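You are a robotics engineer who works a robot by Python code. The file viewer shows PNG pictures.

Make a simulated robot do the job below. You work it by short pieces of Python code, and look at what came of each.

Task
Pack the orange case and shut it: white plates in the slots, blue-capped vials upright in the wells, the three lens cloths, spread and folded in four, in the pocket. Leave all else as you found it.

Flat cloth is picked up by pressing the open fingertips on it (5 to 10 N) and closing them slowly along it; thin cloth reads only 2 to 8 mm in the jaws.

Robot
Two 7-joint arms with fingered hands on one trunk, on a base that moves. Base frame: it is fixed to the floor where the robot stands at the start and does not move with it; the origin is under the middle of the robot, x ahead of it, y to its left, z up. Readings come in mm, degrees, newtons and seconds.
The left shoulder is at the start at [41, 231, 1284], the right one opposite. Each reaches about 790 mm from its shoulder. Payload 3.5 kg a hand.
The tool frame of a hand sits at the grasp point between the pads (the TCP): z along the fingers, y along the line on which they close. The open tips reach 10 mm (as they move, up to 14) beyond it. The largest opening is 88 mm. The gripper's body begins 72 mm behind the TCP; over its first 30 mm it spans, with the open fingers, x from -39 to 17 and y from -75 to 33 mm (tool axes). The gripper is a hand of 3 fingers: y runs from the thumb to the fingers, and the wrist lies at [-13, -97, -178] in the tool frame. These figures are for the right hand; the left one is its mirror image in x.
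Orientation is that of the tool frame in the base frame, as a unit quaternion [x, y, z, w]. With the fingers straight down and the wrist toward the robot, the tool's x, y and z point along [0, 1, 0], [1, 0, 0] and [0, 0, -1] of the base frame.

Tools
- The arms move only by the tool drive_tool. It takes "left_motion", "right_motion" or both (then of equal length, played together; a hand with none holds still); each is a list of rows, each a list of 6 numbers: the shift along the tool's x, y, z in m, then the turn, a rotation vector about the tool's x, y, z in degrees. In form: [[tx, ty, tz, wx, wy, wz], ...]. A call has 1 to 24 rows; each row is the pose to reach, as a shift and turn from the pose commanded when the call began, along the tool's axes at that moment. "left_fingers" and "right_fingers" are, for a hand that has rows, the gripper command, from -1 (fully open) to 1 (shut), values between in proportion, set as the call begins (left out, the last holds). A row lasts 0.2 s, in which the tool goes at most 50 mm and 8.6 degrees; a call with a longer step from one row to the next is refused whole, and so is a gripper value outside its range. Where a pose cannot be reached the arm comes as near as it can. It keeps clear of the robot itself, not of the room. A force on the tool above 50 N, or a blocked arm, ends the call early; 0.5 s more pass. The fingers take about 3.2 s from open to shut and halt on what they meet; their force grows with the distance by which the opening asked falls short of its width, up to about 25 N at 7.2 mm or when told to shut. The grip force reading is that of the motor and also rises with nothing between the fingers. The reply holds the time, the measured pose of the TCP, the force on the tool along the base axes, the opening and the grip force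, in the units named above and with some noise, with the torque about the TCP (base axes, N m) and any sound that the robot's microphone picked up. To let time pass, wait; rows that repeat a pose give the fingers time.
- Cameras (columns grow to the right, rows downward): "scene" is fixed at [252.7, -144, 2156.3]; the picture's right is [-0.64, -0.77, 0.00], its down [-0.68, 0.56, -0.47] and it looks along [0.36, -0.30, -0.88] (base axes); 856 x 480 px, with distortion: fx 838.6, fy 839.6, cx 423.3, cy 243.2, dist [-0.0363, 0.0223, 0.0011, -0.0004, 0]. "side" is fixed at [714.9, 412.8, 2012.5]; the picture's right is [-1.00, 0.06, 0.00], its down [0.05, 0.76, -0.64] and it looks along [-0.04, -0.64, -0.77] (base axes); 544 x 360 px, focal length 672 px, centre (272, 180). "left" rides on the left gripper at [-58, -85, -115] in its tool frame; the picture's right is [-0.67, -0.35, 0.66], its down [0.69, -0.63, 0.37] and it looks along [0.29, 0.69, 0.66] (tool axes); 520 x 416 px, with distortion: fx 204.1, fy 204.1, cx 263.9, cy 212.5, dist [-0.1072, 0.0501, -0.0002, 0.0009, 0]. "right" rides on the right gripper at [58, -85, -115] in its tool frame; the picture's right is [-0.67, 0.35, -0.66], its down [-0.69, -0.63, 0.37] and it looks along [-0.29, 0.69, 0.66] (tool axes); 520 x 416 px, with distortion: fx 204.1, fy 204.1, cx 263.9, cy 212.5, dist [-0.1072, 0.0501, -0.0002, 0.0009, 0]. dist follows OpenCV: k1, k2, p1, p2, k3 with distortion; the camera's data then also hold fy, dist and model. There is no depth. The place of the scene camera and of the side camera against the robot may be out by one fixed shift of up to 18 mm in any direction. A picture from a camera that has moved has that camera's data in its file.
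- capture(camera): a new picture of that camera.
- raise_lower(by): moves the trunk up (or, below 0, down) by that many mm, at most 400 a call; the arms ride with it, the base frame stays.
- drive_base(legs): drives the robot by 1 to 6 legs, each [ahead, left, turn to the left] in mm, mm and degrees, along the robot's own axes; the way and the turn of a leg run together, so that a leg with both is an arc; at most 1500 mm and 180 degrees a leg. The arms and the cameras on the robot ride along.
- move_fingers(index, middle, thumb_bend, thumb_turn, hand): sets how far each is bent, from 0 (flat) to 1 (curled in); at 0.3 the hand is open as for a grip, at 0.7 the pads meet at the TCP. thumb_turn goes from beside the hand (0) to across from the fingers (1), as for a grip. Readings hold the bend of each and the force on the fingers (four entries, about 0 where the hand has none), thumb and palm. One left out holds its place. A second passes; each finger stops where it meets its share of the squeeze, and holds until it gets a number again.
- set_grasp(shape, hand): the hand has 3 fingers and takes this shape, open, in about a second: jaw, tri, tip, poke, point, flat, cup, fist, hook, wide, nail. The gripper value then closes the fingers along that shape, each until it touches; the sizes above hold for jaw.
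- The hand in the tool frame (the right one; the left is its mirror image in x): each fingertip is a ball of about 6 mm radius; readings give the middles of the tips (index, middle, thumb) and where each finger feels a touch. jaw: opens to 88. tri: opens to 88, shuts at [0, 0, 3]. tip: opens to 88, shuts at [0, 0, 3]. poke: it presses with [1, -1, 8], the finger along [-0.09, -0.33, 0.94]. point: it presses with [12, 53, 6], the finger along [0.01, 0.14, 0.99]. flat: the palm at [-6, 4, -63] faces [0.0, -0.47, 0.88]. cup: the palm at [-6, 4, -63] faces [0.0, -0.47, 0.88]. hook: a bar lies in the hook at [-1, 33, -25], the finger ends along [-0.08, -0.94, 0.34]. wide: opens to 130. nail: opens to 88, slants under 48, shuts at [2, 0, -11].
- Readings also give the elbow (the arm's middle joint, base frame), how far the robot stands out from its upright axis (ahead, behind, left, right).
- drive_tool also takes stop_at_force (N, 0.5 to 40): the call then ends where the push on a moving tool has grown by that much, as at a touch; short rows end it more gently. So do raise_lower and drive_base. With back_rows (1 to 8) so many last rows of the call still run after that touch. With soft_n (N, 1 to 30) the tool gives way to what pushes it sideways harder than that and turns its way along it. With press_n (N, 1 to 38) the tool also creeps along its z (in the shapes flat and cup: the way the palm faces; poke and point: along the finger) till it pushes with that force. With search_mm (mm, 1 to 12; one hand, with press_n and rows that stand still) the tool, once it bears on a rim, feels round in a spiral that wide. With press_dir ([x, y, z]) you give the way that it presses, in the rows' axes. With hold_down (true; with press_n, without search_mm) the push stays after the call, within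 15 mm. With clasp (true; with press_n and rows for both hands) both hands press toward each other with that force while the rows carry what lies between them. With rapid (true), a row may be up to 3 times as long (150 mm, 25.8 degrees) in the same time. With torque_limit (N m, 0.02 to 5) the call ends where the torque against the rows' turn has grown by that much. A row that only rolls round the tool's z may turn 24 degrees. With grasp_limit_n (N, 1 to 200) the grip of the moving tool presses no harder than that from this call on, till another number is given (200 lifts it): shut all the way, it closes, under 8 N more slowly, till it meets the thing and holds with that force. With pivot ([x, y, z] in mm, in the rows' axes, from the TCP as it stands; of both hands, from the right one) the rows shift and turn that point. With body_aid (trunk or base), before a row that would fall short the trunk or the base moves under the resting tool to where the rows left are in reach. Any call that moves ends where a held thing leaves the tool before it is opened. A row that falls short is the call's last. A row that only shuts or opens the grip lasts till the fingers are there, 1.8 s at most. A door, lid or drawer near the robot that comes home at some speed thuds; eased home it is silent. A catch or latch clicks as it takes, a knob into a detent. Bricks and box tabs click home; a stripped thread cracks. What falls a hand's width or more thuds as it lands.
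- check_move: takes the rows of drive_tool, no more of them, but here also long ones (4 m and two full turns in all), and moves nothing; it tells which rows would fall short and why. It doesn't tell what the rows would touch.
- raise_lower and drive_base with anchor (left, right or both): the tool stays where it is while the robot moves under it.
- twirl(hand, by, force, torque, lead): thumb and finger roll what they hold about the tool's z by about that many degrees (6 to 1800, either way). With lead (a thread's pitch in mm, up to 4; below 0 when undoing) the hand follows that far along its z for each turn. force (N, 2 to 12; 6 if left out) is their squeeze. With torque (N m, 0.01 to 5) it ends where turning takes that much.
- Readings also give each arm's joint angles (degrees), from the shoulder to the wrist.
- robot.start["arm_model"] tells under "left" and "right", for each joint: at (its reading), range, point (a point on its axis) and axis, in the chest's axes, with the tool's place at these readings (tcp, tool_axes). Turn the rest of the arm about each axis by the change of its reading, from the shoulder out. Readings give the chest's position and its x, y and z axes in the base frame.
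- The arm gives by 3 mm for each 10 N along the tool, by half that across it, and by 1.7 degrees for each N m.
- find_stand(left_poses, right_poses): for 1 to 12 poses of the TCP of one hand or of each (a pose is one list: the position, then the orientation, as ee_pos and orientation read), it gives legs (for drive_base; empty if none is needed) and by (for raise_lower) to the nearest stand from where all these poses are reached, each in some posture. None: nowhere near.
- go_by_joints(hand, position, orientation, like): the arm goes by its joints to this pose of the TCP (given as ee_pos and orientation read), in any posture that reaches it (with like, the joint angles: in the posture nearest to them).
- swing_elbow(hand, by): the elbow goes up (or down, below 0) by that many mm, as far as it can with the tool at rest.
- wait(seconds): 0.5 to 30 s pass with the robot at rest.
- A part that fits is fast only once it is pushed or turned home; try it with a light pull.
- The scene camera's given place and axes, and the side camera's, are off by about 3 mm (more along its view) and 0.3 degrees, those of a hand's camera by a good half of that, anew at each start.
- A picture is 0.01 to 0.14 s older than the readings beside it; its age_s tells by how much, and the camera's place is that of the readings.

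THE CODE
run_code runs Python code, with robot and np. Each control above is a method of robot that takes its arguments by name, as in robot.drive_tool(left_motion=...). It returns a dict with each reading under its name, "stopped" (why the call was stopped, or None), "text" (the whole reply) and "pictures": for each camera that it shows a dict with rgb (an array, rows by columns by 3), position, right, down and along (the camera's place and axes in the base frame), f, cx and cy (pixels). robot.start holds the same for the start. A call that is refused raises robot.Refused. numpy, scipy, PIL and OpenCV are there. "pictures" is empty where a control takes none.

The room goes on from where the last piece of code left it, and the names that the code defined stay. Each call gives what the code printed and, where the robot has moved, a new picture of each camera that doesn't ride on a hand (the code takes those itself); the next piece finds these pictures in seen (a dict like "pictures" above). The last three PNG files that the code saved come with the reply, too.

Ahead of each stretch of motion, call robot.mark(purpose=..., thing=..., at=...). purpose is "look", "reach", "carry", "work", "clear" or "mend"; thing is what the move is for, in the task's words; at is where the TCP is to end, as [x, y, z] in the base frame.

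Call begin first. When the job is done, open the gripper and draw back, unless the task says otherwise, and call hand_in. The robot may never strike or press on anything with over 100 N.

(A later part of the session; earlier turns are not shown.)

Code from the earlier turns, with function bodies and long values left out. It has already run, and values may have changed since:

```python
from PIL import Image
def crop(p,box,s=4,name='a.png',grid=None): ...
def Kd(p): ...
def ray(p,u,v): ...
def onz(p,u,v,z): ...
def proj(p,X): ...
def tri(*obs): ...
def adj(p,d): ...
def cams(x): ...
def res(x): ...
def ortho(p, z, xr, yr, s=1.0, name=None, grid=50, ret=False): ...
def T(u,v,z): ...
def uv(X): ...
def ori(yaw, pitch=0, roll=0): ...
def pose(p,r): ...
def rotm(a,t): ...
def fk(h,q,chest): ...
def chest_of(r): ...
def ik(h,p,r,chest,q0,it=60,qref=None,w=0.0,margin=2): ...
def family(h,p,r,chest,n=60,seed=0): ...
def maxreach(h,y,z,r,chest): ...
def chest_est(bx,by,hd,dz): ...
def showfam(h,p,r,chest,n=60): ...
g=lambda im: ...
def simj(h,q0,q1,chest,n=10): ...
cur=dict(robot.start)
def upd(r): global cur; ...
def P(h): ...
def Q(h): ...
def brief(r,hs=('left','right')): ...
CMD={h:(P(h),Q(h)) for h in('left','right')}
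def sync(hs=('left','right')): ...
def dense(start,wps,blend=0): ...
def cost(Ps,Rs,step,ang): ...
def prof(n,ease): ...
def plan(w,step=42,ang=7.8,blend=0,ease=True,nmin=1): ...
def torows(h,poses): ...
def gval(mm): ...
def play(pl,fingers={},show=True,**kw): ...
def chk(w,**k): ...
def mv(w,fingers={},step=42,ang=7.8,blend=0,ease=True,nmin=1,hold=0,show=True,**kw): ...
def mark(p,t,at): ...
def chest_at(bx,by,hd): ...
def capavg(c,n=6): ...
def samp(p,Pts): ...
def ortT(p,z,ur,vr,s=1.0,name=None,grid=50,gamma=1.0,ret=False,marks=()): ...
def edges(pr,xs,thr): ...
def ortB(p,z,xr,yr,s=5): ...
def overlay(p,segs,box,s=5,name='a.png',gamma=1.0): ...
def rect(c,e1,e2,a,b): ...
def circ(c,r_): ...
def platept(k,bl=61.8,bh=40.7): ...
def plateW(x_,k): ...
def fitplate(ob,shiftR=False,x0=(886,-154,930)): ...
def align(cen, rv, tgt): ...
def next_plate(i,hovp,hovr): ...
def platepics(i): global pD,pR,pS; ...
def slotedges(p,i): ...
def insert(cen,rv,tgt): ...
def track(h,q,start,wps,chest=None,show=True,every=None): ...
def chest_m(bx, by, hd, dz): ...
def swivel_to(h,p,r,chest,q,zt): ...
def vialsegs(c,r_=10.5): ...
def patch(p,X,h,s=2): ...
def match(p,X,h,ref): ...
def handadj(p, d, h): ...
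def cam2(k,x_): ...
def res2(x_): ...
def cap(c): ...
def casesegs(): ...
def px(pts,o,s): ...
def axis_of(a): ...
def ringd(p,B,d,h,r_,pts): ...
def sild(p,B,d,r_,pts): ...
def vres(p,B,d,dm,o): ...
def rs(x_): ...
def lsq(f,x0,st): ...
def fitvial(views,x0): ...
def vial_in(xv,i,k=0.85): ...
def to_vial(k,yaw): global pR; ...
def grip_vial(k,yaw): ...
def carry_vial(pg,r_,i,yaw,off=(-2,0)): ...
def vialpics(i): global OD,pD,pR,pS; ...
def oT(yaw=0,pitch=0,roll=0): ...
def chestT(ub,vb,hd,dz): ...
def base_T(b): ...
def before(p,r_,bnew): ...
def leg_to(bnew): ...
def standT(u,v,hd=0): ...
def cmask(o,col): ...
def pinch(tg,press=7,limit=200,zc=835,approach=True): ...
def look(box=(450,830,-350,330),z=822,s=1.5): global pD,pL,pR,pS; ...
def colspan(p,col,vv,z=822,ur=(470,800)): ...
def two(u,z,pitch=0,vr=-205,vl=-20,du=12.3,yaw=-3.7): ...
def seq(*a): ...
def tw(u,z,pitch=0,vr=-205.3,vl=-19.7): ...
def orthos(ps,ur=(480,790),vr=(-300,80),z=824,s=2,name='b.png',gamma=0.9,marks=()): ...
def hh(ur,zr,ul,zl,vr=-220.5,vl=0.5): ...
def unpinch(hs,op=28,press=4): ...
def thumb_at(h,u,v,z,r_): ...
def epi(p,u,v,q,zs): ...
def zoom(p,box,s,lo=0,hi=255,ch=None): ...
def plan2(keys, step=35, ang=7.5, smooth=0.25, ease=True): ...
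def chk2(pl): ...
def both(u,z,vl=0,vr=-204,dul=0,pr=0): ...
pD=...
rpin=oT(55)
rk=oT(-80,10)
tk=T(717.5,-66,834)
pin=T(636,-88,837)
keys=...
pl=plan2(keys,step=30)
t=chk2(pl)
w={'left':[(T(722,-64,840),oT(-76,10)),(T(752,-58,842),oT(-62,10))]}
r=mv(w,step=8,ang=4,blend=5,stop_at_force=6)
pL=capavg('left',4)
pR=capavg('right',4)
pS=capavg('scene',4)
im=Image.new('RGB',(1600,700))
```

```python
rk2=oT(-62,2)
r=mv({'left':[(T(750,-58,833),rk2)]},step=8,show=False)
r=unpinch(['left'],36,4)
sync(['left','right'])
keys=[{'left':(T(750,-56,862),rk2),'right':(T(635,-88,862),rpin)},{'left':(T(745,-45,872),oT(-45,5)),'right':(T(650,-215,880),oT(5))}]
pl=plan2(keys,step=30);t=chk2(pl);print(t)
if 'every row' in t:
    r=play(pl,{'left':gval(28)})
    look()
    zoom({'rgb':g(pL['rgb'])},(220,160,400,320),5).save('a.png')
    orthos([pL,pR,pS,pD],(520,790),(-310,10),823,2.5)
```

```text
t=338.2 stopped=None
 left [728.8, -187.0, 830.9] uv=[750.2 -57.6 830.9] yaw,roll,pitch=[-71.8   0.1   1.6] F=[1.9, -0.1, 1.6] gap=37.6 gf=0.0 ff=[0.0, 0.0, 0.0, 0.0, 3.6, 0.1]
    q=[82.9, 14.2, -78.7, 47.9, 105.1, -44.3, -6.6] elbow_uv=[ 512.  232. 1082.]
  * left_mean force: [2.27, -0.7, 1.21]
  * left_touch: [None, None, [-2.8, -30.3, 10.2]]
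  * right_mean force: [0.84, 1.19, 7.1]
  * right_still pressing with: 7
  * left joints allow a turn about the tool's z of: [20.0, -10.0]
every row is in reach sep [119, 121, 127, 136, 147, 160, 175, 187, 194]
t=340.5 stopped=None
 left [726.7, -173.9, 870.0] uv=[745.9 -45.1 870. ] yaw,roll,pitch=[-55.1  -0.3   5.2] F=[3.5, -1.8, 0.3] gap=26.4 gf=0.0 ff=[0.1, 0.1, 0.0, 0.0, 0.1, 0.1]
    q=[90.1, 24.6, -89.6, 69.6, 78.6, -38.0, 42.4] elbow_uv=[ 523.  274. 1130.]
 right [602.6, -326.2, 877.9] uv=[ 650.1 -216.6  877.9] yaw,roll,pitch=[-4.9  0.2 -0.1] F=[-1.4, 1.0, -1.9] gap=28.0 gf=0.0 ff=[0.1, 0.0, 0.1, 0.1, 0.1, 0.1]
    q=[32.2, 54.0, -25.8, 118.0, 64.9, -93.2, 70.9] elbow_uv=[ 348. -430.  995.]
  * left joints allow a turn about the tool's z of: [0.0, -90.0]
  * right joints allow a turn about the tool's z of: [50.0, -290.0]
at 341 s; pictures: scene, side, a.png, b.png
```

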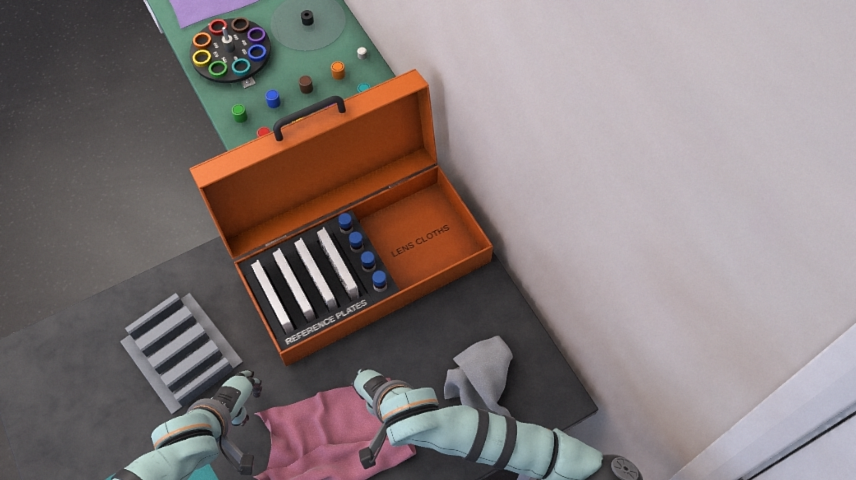

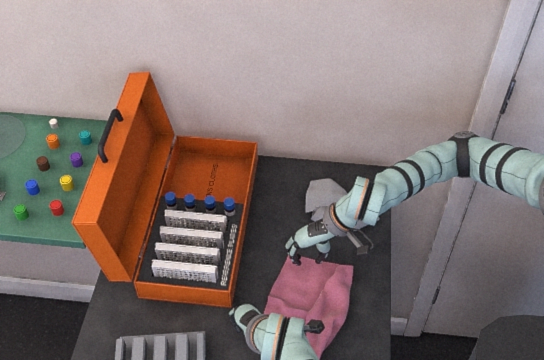

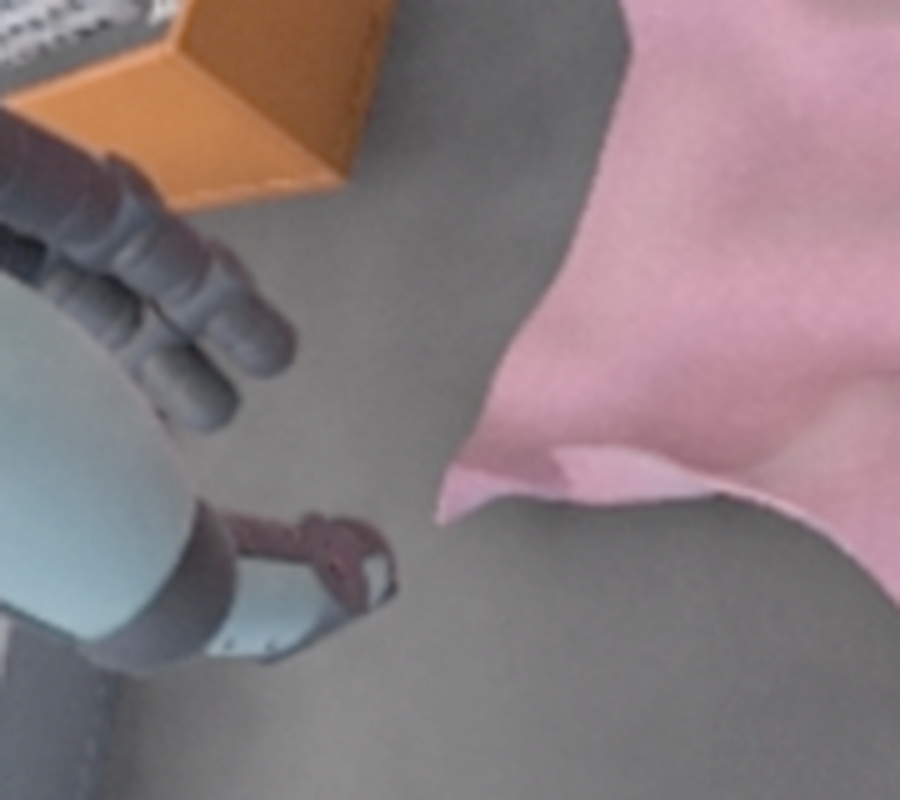

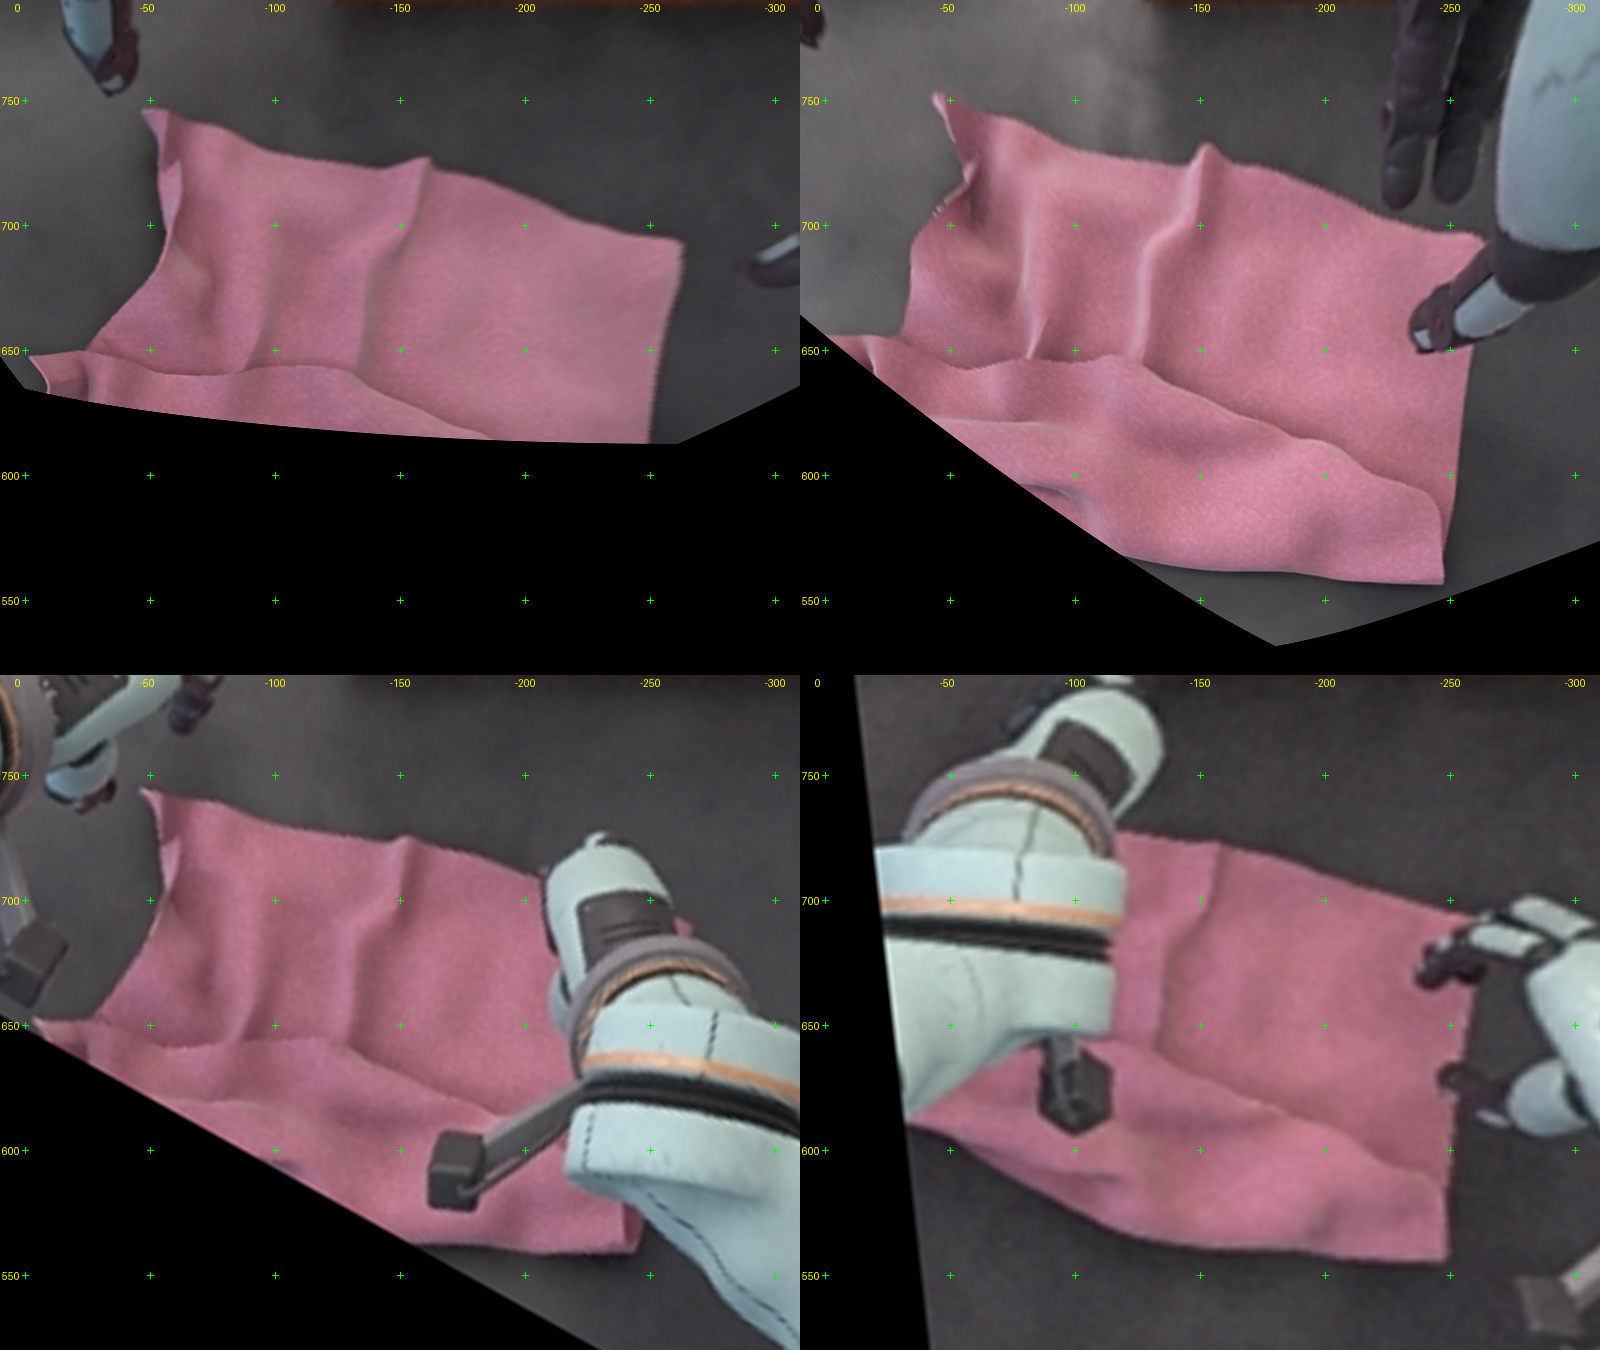

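```python
r14=oT(-14)
mark('reach','pink lens cloth',T(672,-236,835))
keys=[{'left':(T(718,-62,862),r14),'right':(T(670,-234,862),r14)},{'left':(T(714,-68,836),r14),'right':(T(672,-236,835),r14)}]
for h in ('left','right'): track(h,cur[h+'_joint angles'],CMD[h],[k[h] for k in keys])
pl=plan2(keys,step=20);t=chk2(pl);print(t)
if 'every row' in t:
    r=play(pl,show=False)
    r=pinch({h:CMD[h] for h in ('left','right')},press=6,limit=12,approach=False)
    mark('work','pink lens cloth',T(740,-215,1075))
    keys=[{'left':(T(706,-60,880),r14),'right':(T(668,-232,880),r14)},{'left':(T(700,-40,990),oT(-8)),'right':(T(680,-220,990),oT(-8))},{'left':(T(735,-22,1078),oT(0)),'right':(T(735,-208,1078),oT(0))}]
    for h in ('left','right'): track(h,cur[h+'_joint angles'],CMD[h],[k[h] for k in keys])
    pl=plan2(keys,step=32);t=chk2(pl);print(t)
    if 'every row' in t:
        r=play(pl);look()
        zoom({'rgb':g(pS['rgb'])},(160,270,420,480),4).save('b.png')
```

```text
[718. -62. 862.] q [ 94.  16. -92.  71.  71. -66.  96.] err 0.0 el [ 523.  225. 1134.] wr [ 627.  -26. 1040.]
[714. -68. 836.] q [ 91.  13. -93.  68.  68. -65.  96.] err 0.1 el [ 520.  215. 1117.] wr [ 623.  -32. 1014.]
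min elbow v 215.2
[ 670. -234.  862.] q [  34.   49.  -27.  112.   58. -103.   90.] err 0.3 el [ 362. -409.  979.] wr [ 573. -223. 1040.]
[ 672. -236.  835.] q [ 32.  48. -29. 109.  53. -98.  87.] err 0.1 el [ 356. -406.  970.] wr [ 575. -225. 1013.]
min elbow v -428.8
every row is in reach sep [192, 187, 183, 180, 177, 174, 173]
t=343.5 stopped=None
 left [691.3, -191.5, 831.0] uv=[714.1 -68.5 831. ] yaw,roll,pitch=[-24.2  -0.4   0.2] F=[4.0, -1.2, 6.1] gap=26.8 gf=0.0 ff=[0.1, 0.1, 0.1, 0.0, 0.1, 0.0]
    q=[90.4, 13.1, -92.8, 68.0, 67.1, -63.9, 96.2] elbow_uv=[ 517.  217. 1113.]
 right [620.4, -350.3, 829.7] uv=[ 671.8 -237.2  829.7] yaw,roll,pitch=[-23.9   0.    0.2] F=[0.0, 1.6, 7.0] gap=27.6 gf=0.0 ff=[0.1, 0.0, 0.1, 0.0, 0.0, 0.1]
    q=[31.8, 47.3, -29.0, 109.2, 52.4, -97.4, 86.7] elbow_uv=[ 353. -405.  968.]
  * left_mean force: [3.67, -0.64, 3.05]
  * right_mean force: [0.03, 1.13, 3.77]
  * left joints allow a turn about the tool's z of: [30.0, -50.0]
  * right joints allow a turn about the tool's z of: [70.0, -290.0]
{'left': [[-5.1, 20.0, 4.1], [9.6, 20.0, 3.3], [0.0, -20.3, 3.5]], 'right': [[4.8, 19.1, 3.2], [-9.0, 19.4, 3.7], [-0.2, -20.9, 2.3]]}
t=346.9 stopped=None
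 left [691.4, -191.6, 831.9] uv=[714.2 -68.6 831.9] yaw,roll,pitch=[-24.2  -0.3   0.1] F=[4.9, 0.4, 5.7] gap=0.0 gf=11.7 ff=[0.0, 0.1, 0.0, 0.1, 0.0, 0.0]
    q=[90.5, 13.2, -92.6, 68.0, 67.3, -64.1, 96.1] elbow_uv=[ 517.  217. 1114.]
 right [619.8, -349.8, 830.7] uv=[ 671.1 -236.9  830.7] yaw,roll,pitch=[-23.9  -0.   -0.2] F=[-0.4, -0.2, 5.6] gap=0.0 gf=11.5 ff=[0.0, 0.0, 0.0, 0.0, 0.0, 0.1]
    q=[31.8, 47.3, -28.9, 109.4, 53.0, -97.9, 86.8] elbow_uv=[ 353. -405.  969.]
  * left_mean force: [4.64, 0.36, 5.82]
  * right_mean force: [-0.48, 0.14, 5.95]
  * left joints allow a turn about the tool's z of: [30.0, -50.0]
  * right joints allow a turn about the tool's z of: [70.0, -290.0]
{'left': [[-4.5, 3.2, 4.1], [9.1, 3.2, 4.2], [1.3, -8.4, 3.2]], 'right': [[4.5, 0.8, 2.9], [-9.7, 0.6, 4.3], [-0.1, -10.7, 2.8]]}
[706. -60. 880.] q [ 95.  18. -91.  76.  73. -70.  98.] err 0.1 el [ 524.  234. 1145.] wr [ 615.  -24. 1058.]
[700. -40. 990.] q [106.  26. -86.  85.  87. -82. 105.] err 0.2 el [ 523.  256. 1218.] wr [ 606.  -14. 1168.]
[ 735.  -22. 1078.] q [113.  27. -83.  74. 100. -90. 102.] err 0.2 el [ 513.  249. 1261.] wr [ 638.   -9. 1256.]
min elbow v 214.9
[ 668. -232.  880.] q [  35.   49.  -26.  114.   61. -107.   91.] err 0.2 el [ 366. -408.  984.] wr [ 571. -221. 1058.]
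[ 680. -220.  990.] q [  48.   53.  -22.  115.   83. -121.   93.] err 0.2 el [ 410. -410. 1038.] wr [ 582. -219. 1168.]
[ 735. -208. 1078.] q [  65.   49.  -21.   98.   91. -123.   80.] err 0.2 el [ 462. -376. 1091.] wr [ 638. -221. 1256.]
min elbow v -409.8
every row is in reach sep [174, 175, 177, 178, 179, 181, 182, 183, 185, 185]
t=349.9 stopped=None
 left [720.7, -148.5, 1074.9] uv=[ 735.5  -21.1 1074.9] yaw,roll,pitch=[-9.8 -0.  -0.3] F=[2.9, -0.7, -0.9] gap=0.0 gf=11.3 ff=[0.0, 0.0, 0.0, 0.0, 0.0, 0.0]
    q=[112.9, 27.7, -82.8, 75.7, 99.8, -90.8, 102.7] elbow_uv=[ 512.  253. 1261.]
 right [688.4, -332.4, 1075.3] uv=[ 735.7 -207.8 1075.3] yaw,roll,pitch=[-10.4   0.2  -0. ] F=[-1.6, 2.7, -1.3] gap=0.0 gf=12.0 ff=[0.0, 0.0, 0.1, 0.0, 0.0, 0.0]
    q=[64.9, 49.6, -21.1, 99.3, 91.4, -123.4, 81.4] elbow_uv=[ 461. -378. 1091.]
  * left joints allow a turn about the tool's z of: [100.0, -50.0]
  * right joints allow a turn about the tool's z of: [100.0, -110.0]
at 351 s; pictures: scene, side, a.png, b.png
```

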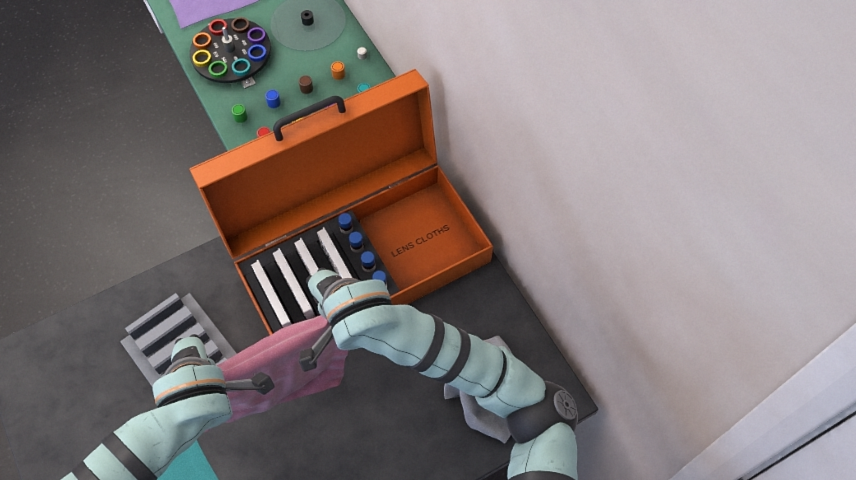

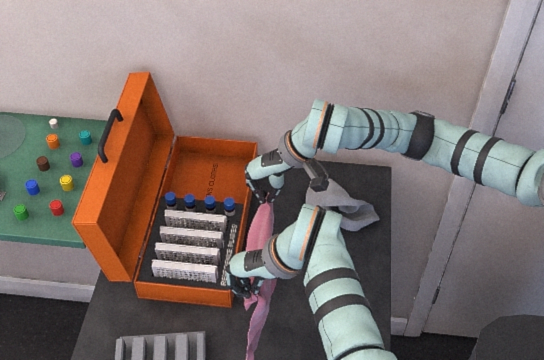

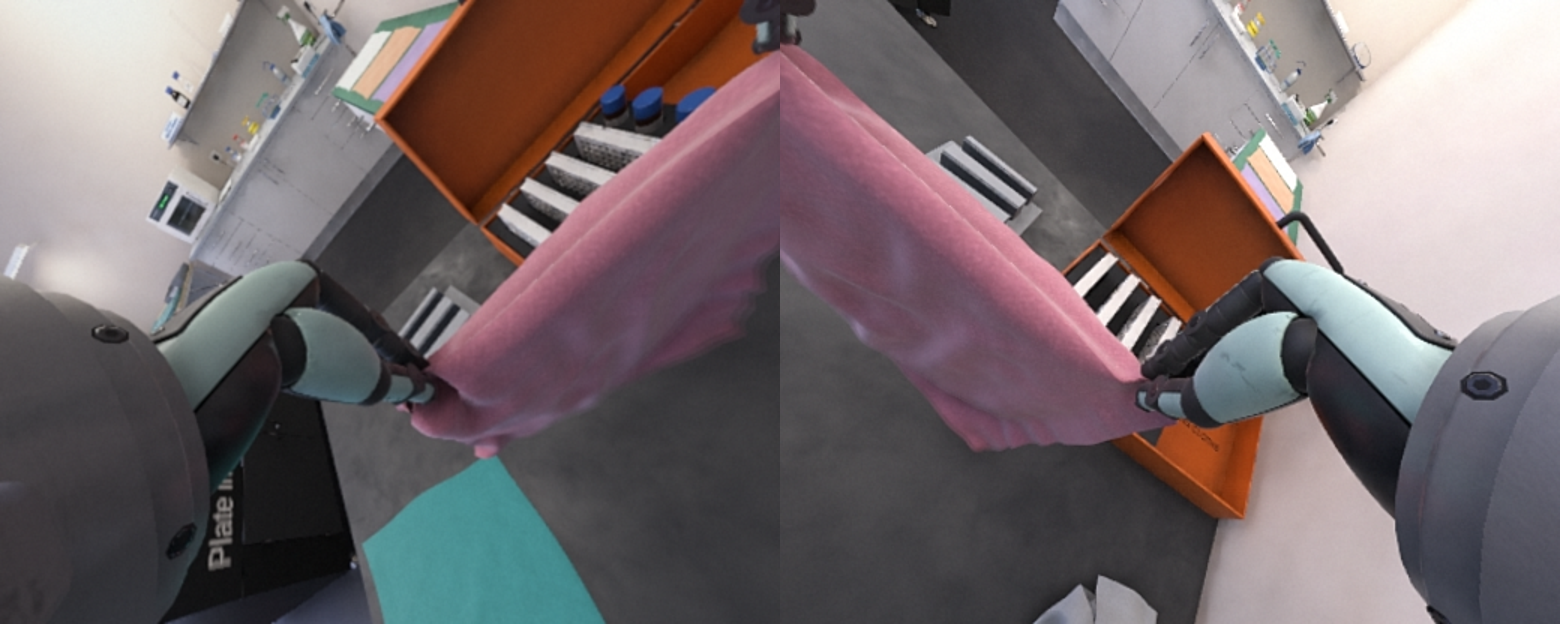

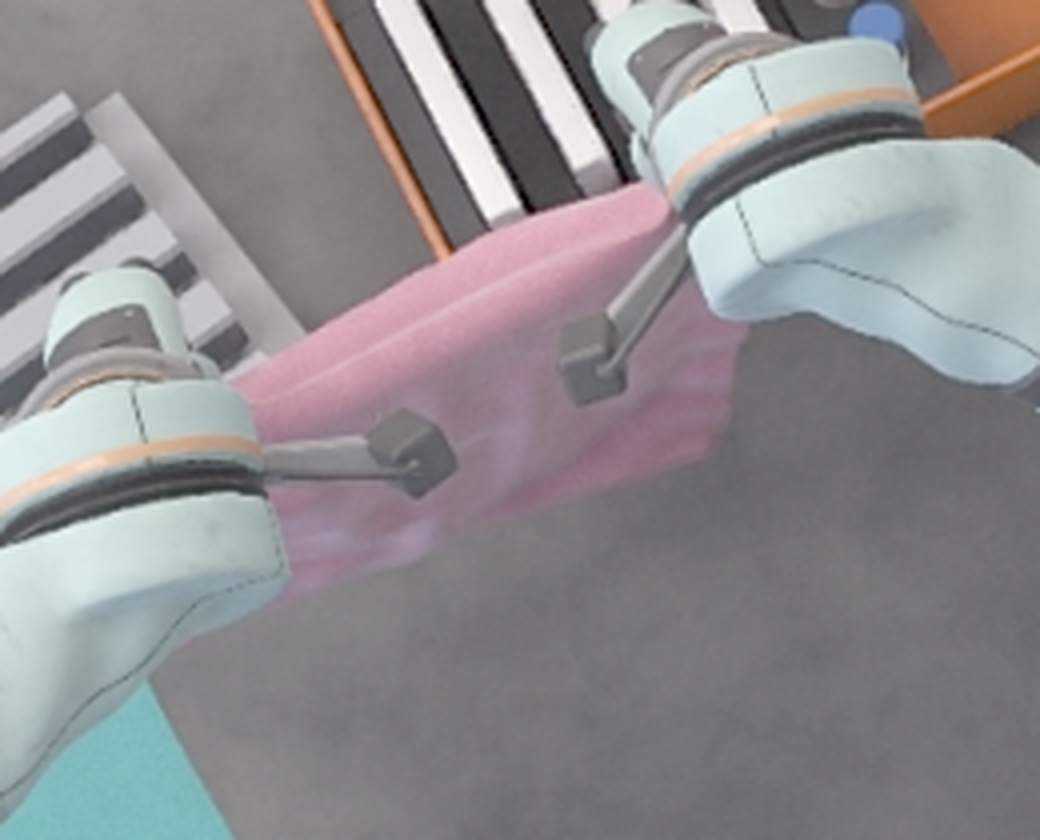

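```python
def both(u,z,vl,vr,pl_=0,pr=0,yl=0,yr=0,dul=0): return {'left':(T(u+dul,vl,z),oT(yl,pl_)),'right':(T(u,vr,z),oT(yr,pr))}
mark('work','pink lens cloth',T(590,-205,922))
keys=[both(772,1058,-16,-205),both(718,1022,-16,-205),both(660,968,-16,-205,-4,-4),both(590,922,-16,-205,-10,-10)]
for h in ('left','right'): track(h,cur[h+'_joint angles'],CMD[h],[k[h] for k in keys])
pl=plan2(keys,step=27,smooth=0.15);t=chk2(pl);print(t)
if 'every row' in t:
    r=play(pl);look()
    orthos([pL,pR,pS,pD],(560,820),(-280,60),823,2.5)
```

```text
[ 772.  -16. 1058.] q [110.  24. -82.  65.  96. -86.  94.] err 0.0 el [ 520.  238. 1237.] wr [ 675.   -3. 1236.]
[ 718.  -16. 1022.] q [109.  28. -86.  83.  93. -88. 109.] err 0.0 el [ 521.  263. 1237.] wr [ 621.   -3. 1200.]
[660. -16. 968.] q [106.  29. -89.  95.  92. -89. 121.] err 0.0 el [ 524.  270. 1223.] wr [ 576.   -3. 1152.]
[590. -16. 922.] q [104.  28. -93. 104.  93. -90. 131.] err 0.0 el [ 526.  268. 1209.] wr [ 526.   -3. 1114.]
min elbow v 238.5
[ 772. -205. 1058.] q [  66.   44.  -21.   89.   82. -117.   71.] err 0.0 el [ 475. -354. 1081.] wr [ 675. -218. 1236.]
[ 718. -205. 1022.] q [  56.   48.  -20.  105.   84. -119.   80.] err 0.0 el [ 442. -385. 1051.] wr [ 621. -218. 1200.]
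[ 660. -205.  968.] q [  45.   51.  -21.  117.   86. -119.   86.] err 0.0 el [ 404. -409. 1024.] wr [ 576. -218. 1152.]
[ 590. -205.  922.] q [  36.   55.  -23.  127.   88. -121.   94.] err 0.0 el [ 363. -431. 1010.] wr [ 526. -218. 1114.]
min elbow v -430.9
every row is in reach sep [187, 188, 188, 188, 188, 188, 188, 189, 188, 188, 188, 188]
t=353.6 stopped=None
 left [578.5, -117.5, 919.3] uv=[590.1 -15.3 919.3] yaw,roll,pitch=[-9.8 -0.  -9.8] F=[4.0, -1.2, -2.8] gap=0.0 gf=11.9 ff=[0.0, 0.0, 0.0, 0.1, 0.0, 0.1]
    q=[104.4, 28.0, -93.2, 105.1, 92.3, -89.0, 131.8] elbow_uv=[ 523.  269. 1212.]
 right [546.2, -305.2, 919.7] uv=[ 590.9 -205.7  919.7] yaw,roll,pitch=[-10.2  -0.1  -9.9] F=[-0.8, 2.4, 0.6] gap=0.0 gf=12.2 ff=[0.0, 0.1, 0.1, 0.0, 0.0, 0.0]
    q=[36.4, 55.9, -23.7, 127.6, 88.1, -119.9, 94.3] elbow_uv=[ 363. -434. 1015.]
  * left joints allow a turn about the tool's z of: [160.0, -60.0]
  * right joints allow a turn about the tool's z of: [50.0, -130.0]
at 354 s; pictures: scene, side, a.png, b.png
```

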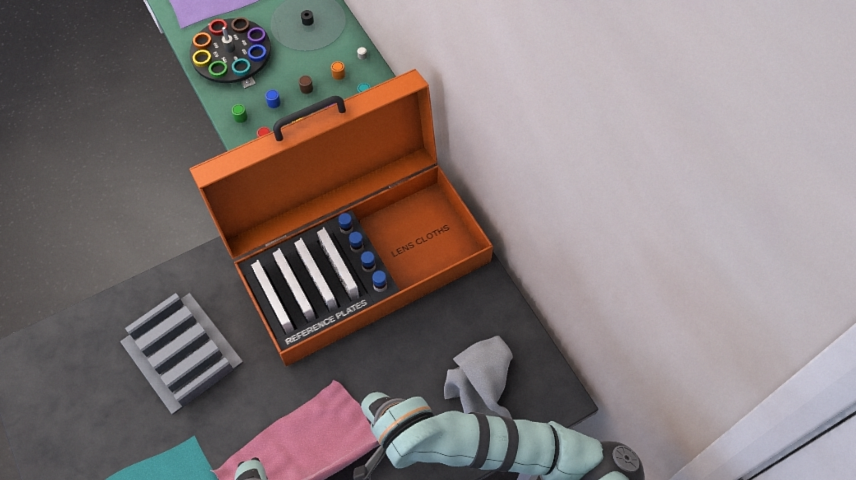

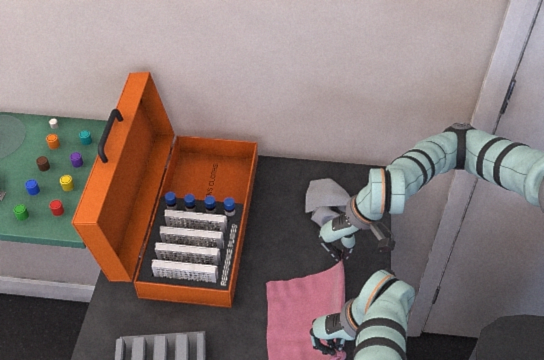

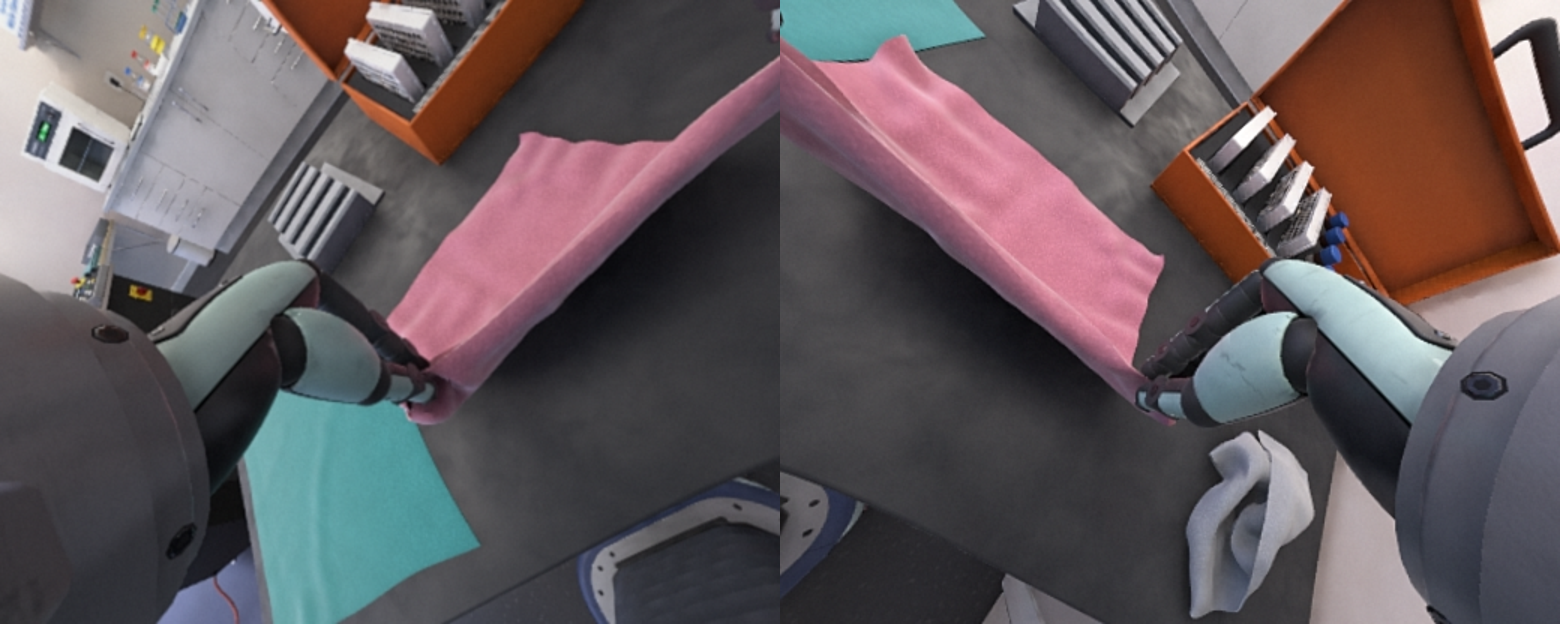

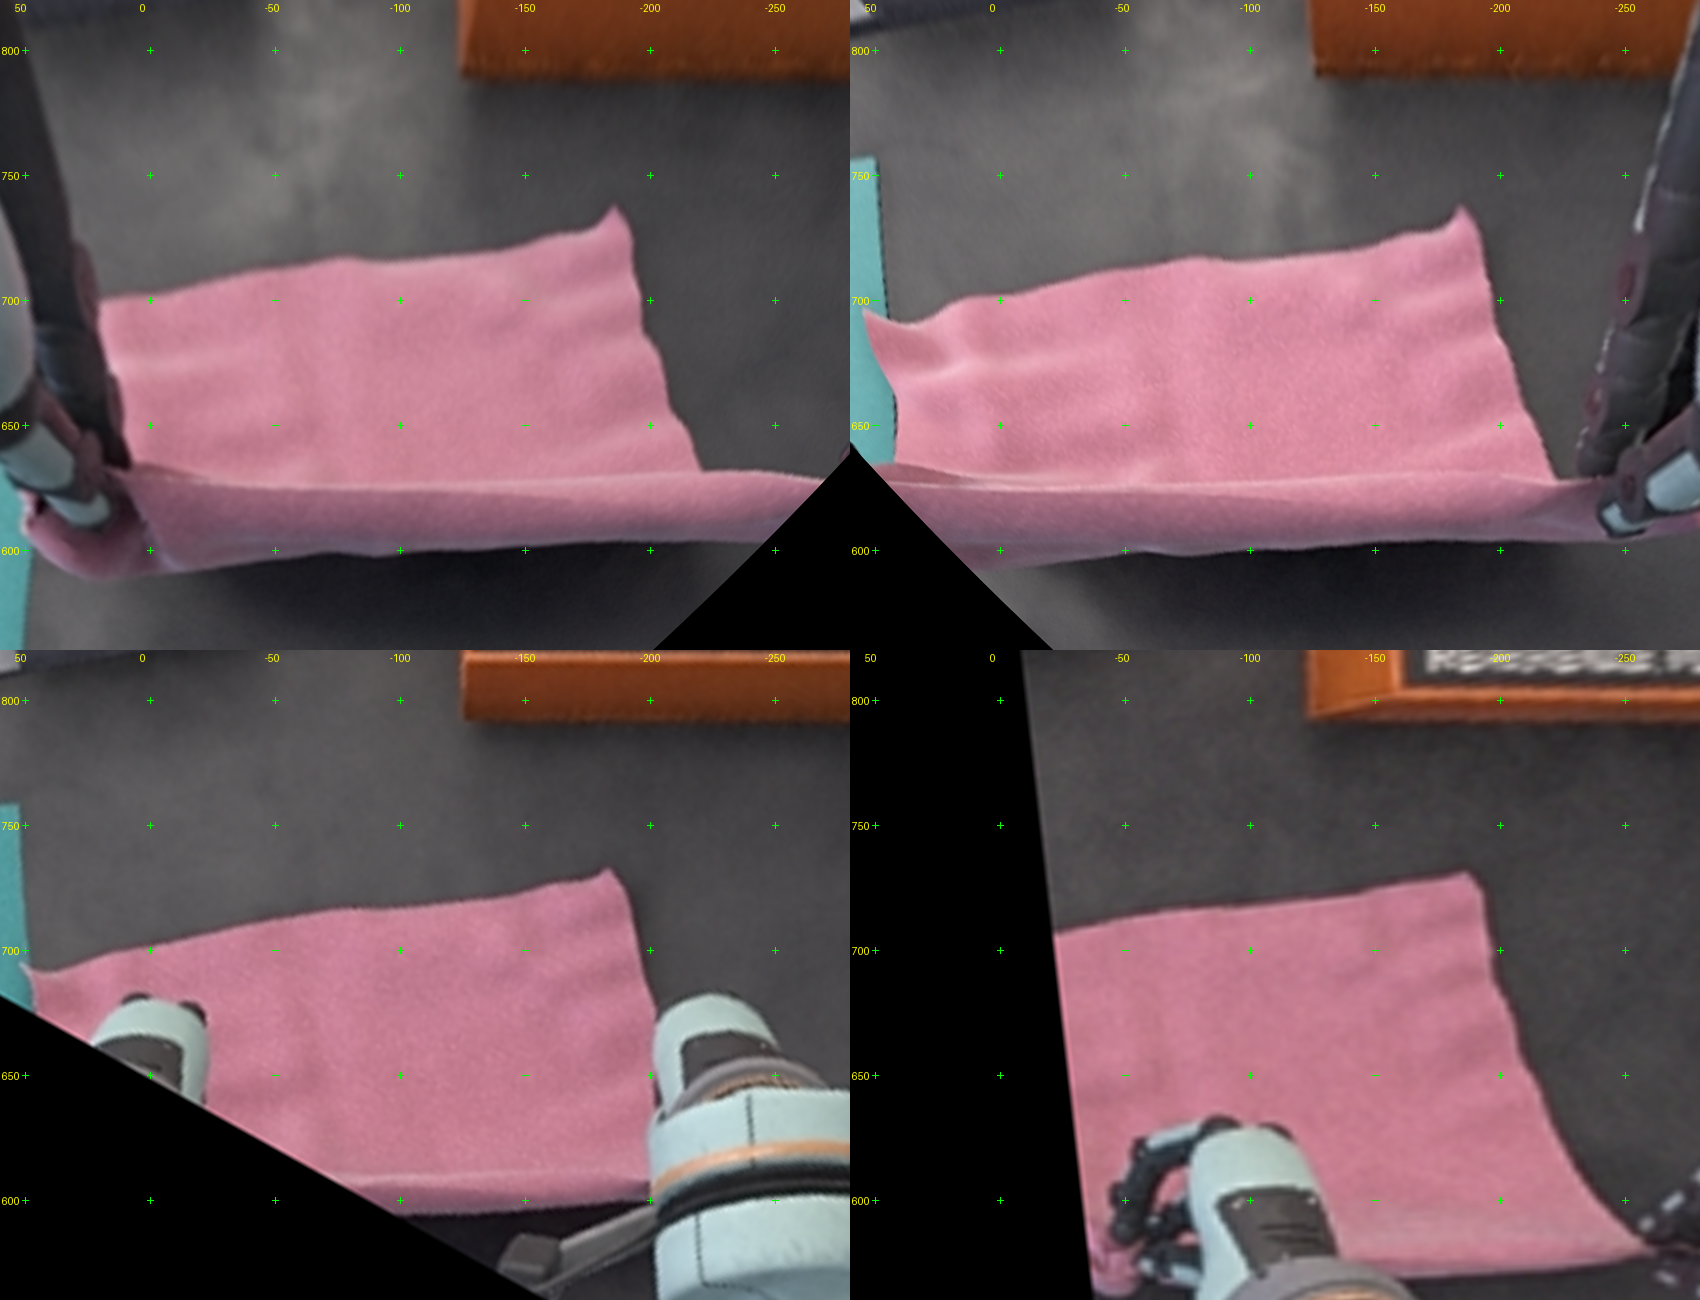

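```python
mark('work','pink lens cloth',T(705,-168,840))
keys=[{'left':(T(603,-8,900),oT(5,-6)),'right':(T(625,-194,914),oT(3,-6))},{'left':(T(627,3,876),oT(11,-2)),'right':(T(670,-180,890),oT(8,-2))},{'left':(T(648,11,843),oT(16)),'right':(T(705,-168,843),oT(12))}]
for h in ('left','right'): track(h,cur[h+'_joint angles'],CMD[h],[k[h] for k in keys])
pl=plan2(keys,step=20,smooth=0.2);t=chk2(pl);print(t)
if 'every row' in t:
    r=play(pl);look()
    orthos([pL,pR,pS,pD],(520,780),(-260,80),826,2.5)
```

```text
[603.  -8. 900.] q [103.  26. -96. 103.  88. -90. 139.] err 0.1 el [ 526.  262. 1200.] wr [ 524.   -2. 1087.]
[627.   3. 876.] q [ 101.   24. -100.   99.   84.  -92.  145.] err 0.0 el [ 527.  255. 1185.] wr [ 536.   -2. 1057.]
[648.  11. 843.] q [  98.   21. -102.   92.   80.  -91.  148.] err 0.0 el [ 527.  247. 1160.] wr [ 551.   -4. 1021.]
min elbow v 246.6
[ 625. -194.  914.] q [  37.   50.  -23.  122.   79. -115.   84.] err 0.0 el [ 373. -412.  994.] wr [ 548. -211. 1101.]
[ 670. -180.  890.] q [  38.   44.  -24.  112.   67. -102.   68.] err 0.0 el [ 382. -387.  974.] wr [ 582. -205. 1071.]
[ 705. -168.  843.] q [ 38.  39. -27. 101.  58. -88.  54.] err 0.0 el [ 386. -365.  958.] wr [ 613. -200. 1021.]
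min elbow v -433.0
every row is in reach sep [188, 187, 187, 187, 188, 188, 187, 187, 187]
t=355.8 stopped=None
 left [640.1, -101.2, 840.4] uv=[647.9  11.5 840.4] yaw,roll,pitch=[ 6.3  0.1 -0.1] F=[3.8, -1.5, -2.8] gap=0.0 gf=12.1 ff=[0.0, 0.1, 0.1, 0.0, 0.0, 0.1]
    q=[97.6, 21.3, -101.9, 93.2, 80.4, -91.9, 148.4] elbow_uv=[ 525.  248. 1160.]
 right [666.0, -288.2, 840.6] uv=[ 705.9 -168.2  840.6] yaw,roll,pitch=[ 1.7  0.  -0.2] F=[-1.1, 1.5, 0.0] gap=0.0 gf=11.6 ff=[0.0, 0.0, 0.1, 0.0, 0.1, 0.0]
    q=[38.0, 39.3, -27.6, 101.2, 57.9, -87.8, 55.2] elbow_uv=[ 386. -367.  960.]
  * left joints allow a turn about the tool's z of: [70.0, -40.0]
  * right joints allow a turn about the tool's z of: [70.0, -140.0]
at 356 s; pictures: scene, side, a.png, b.png
```

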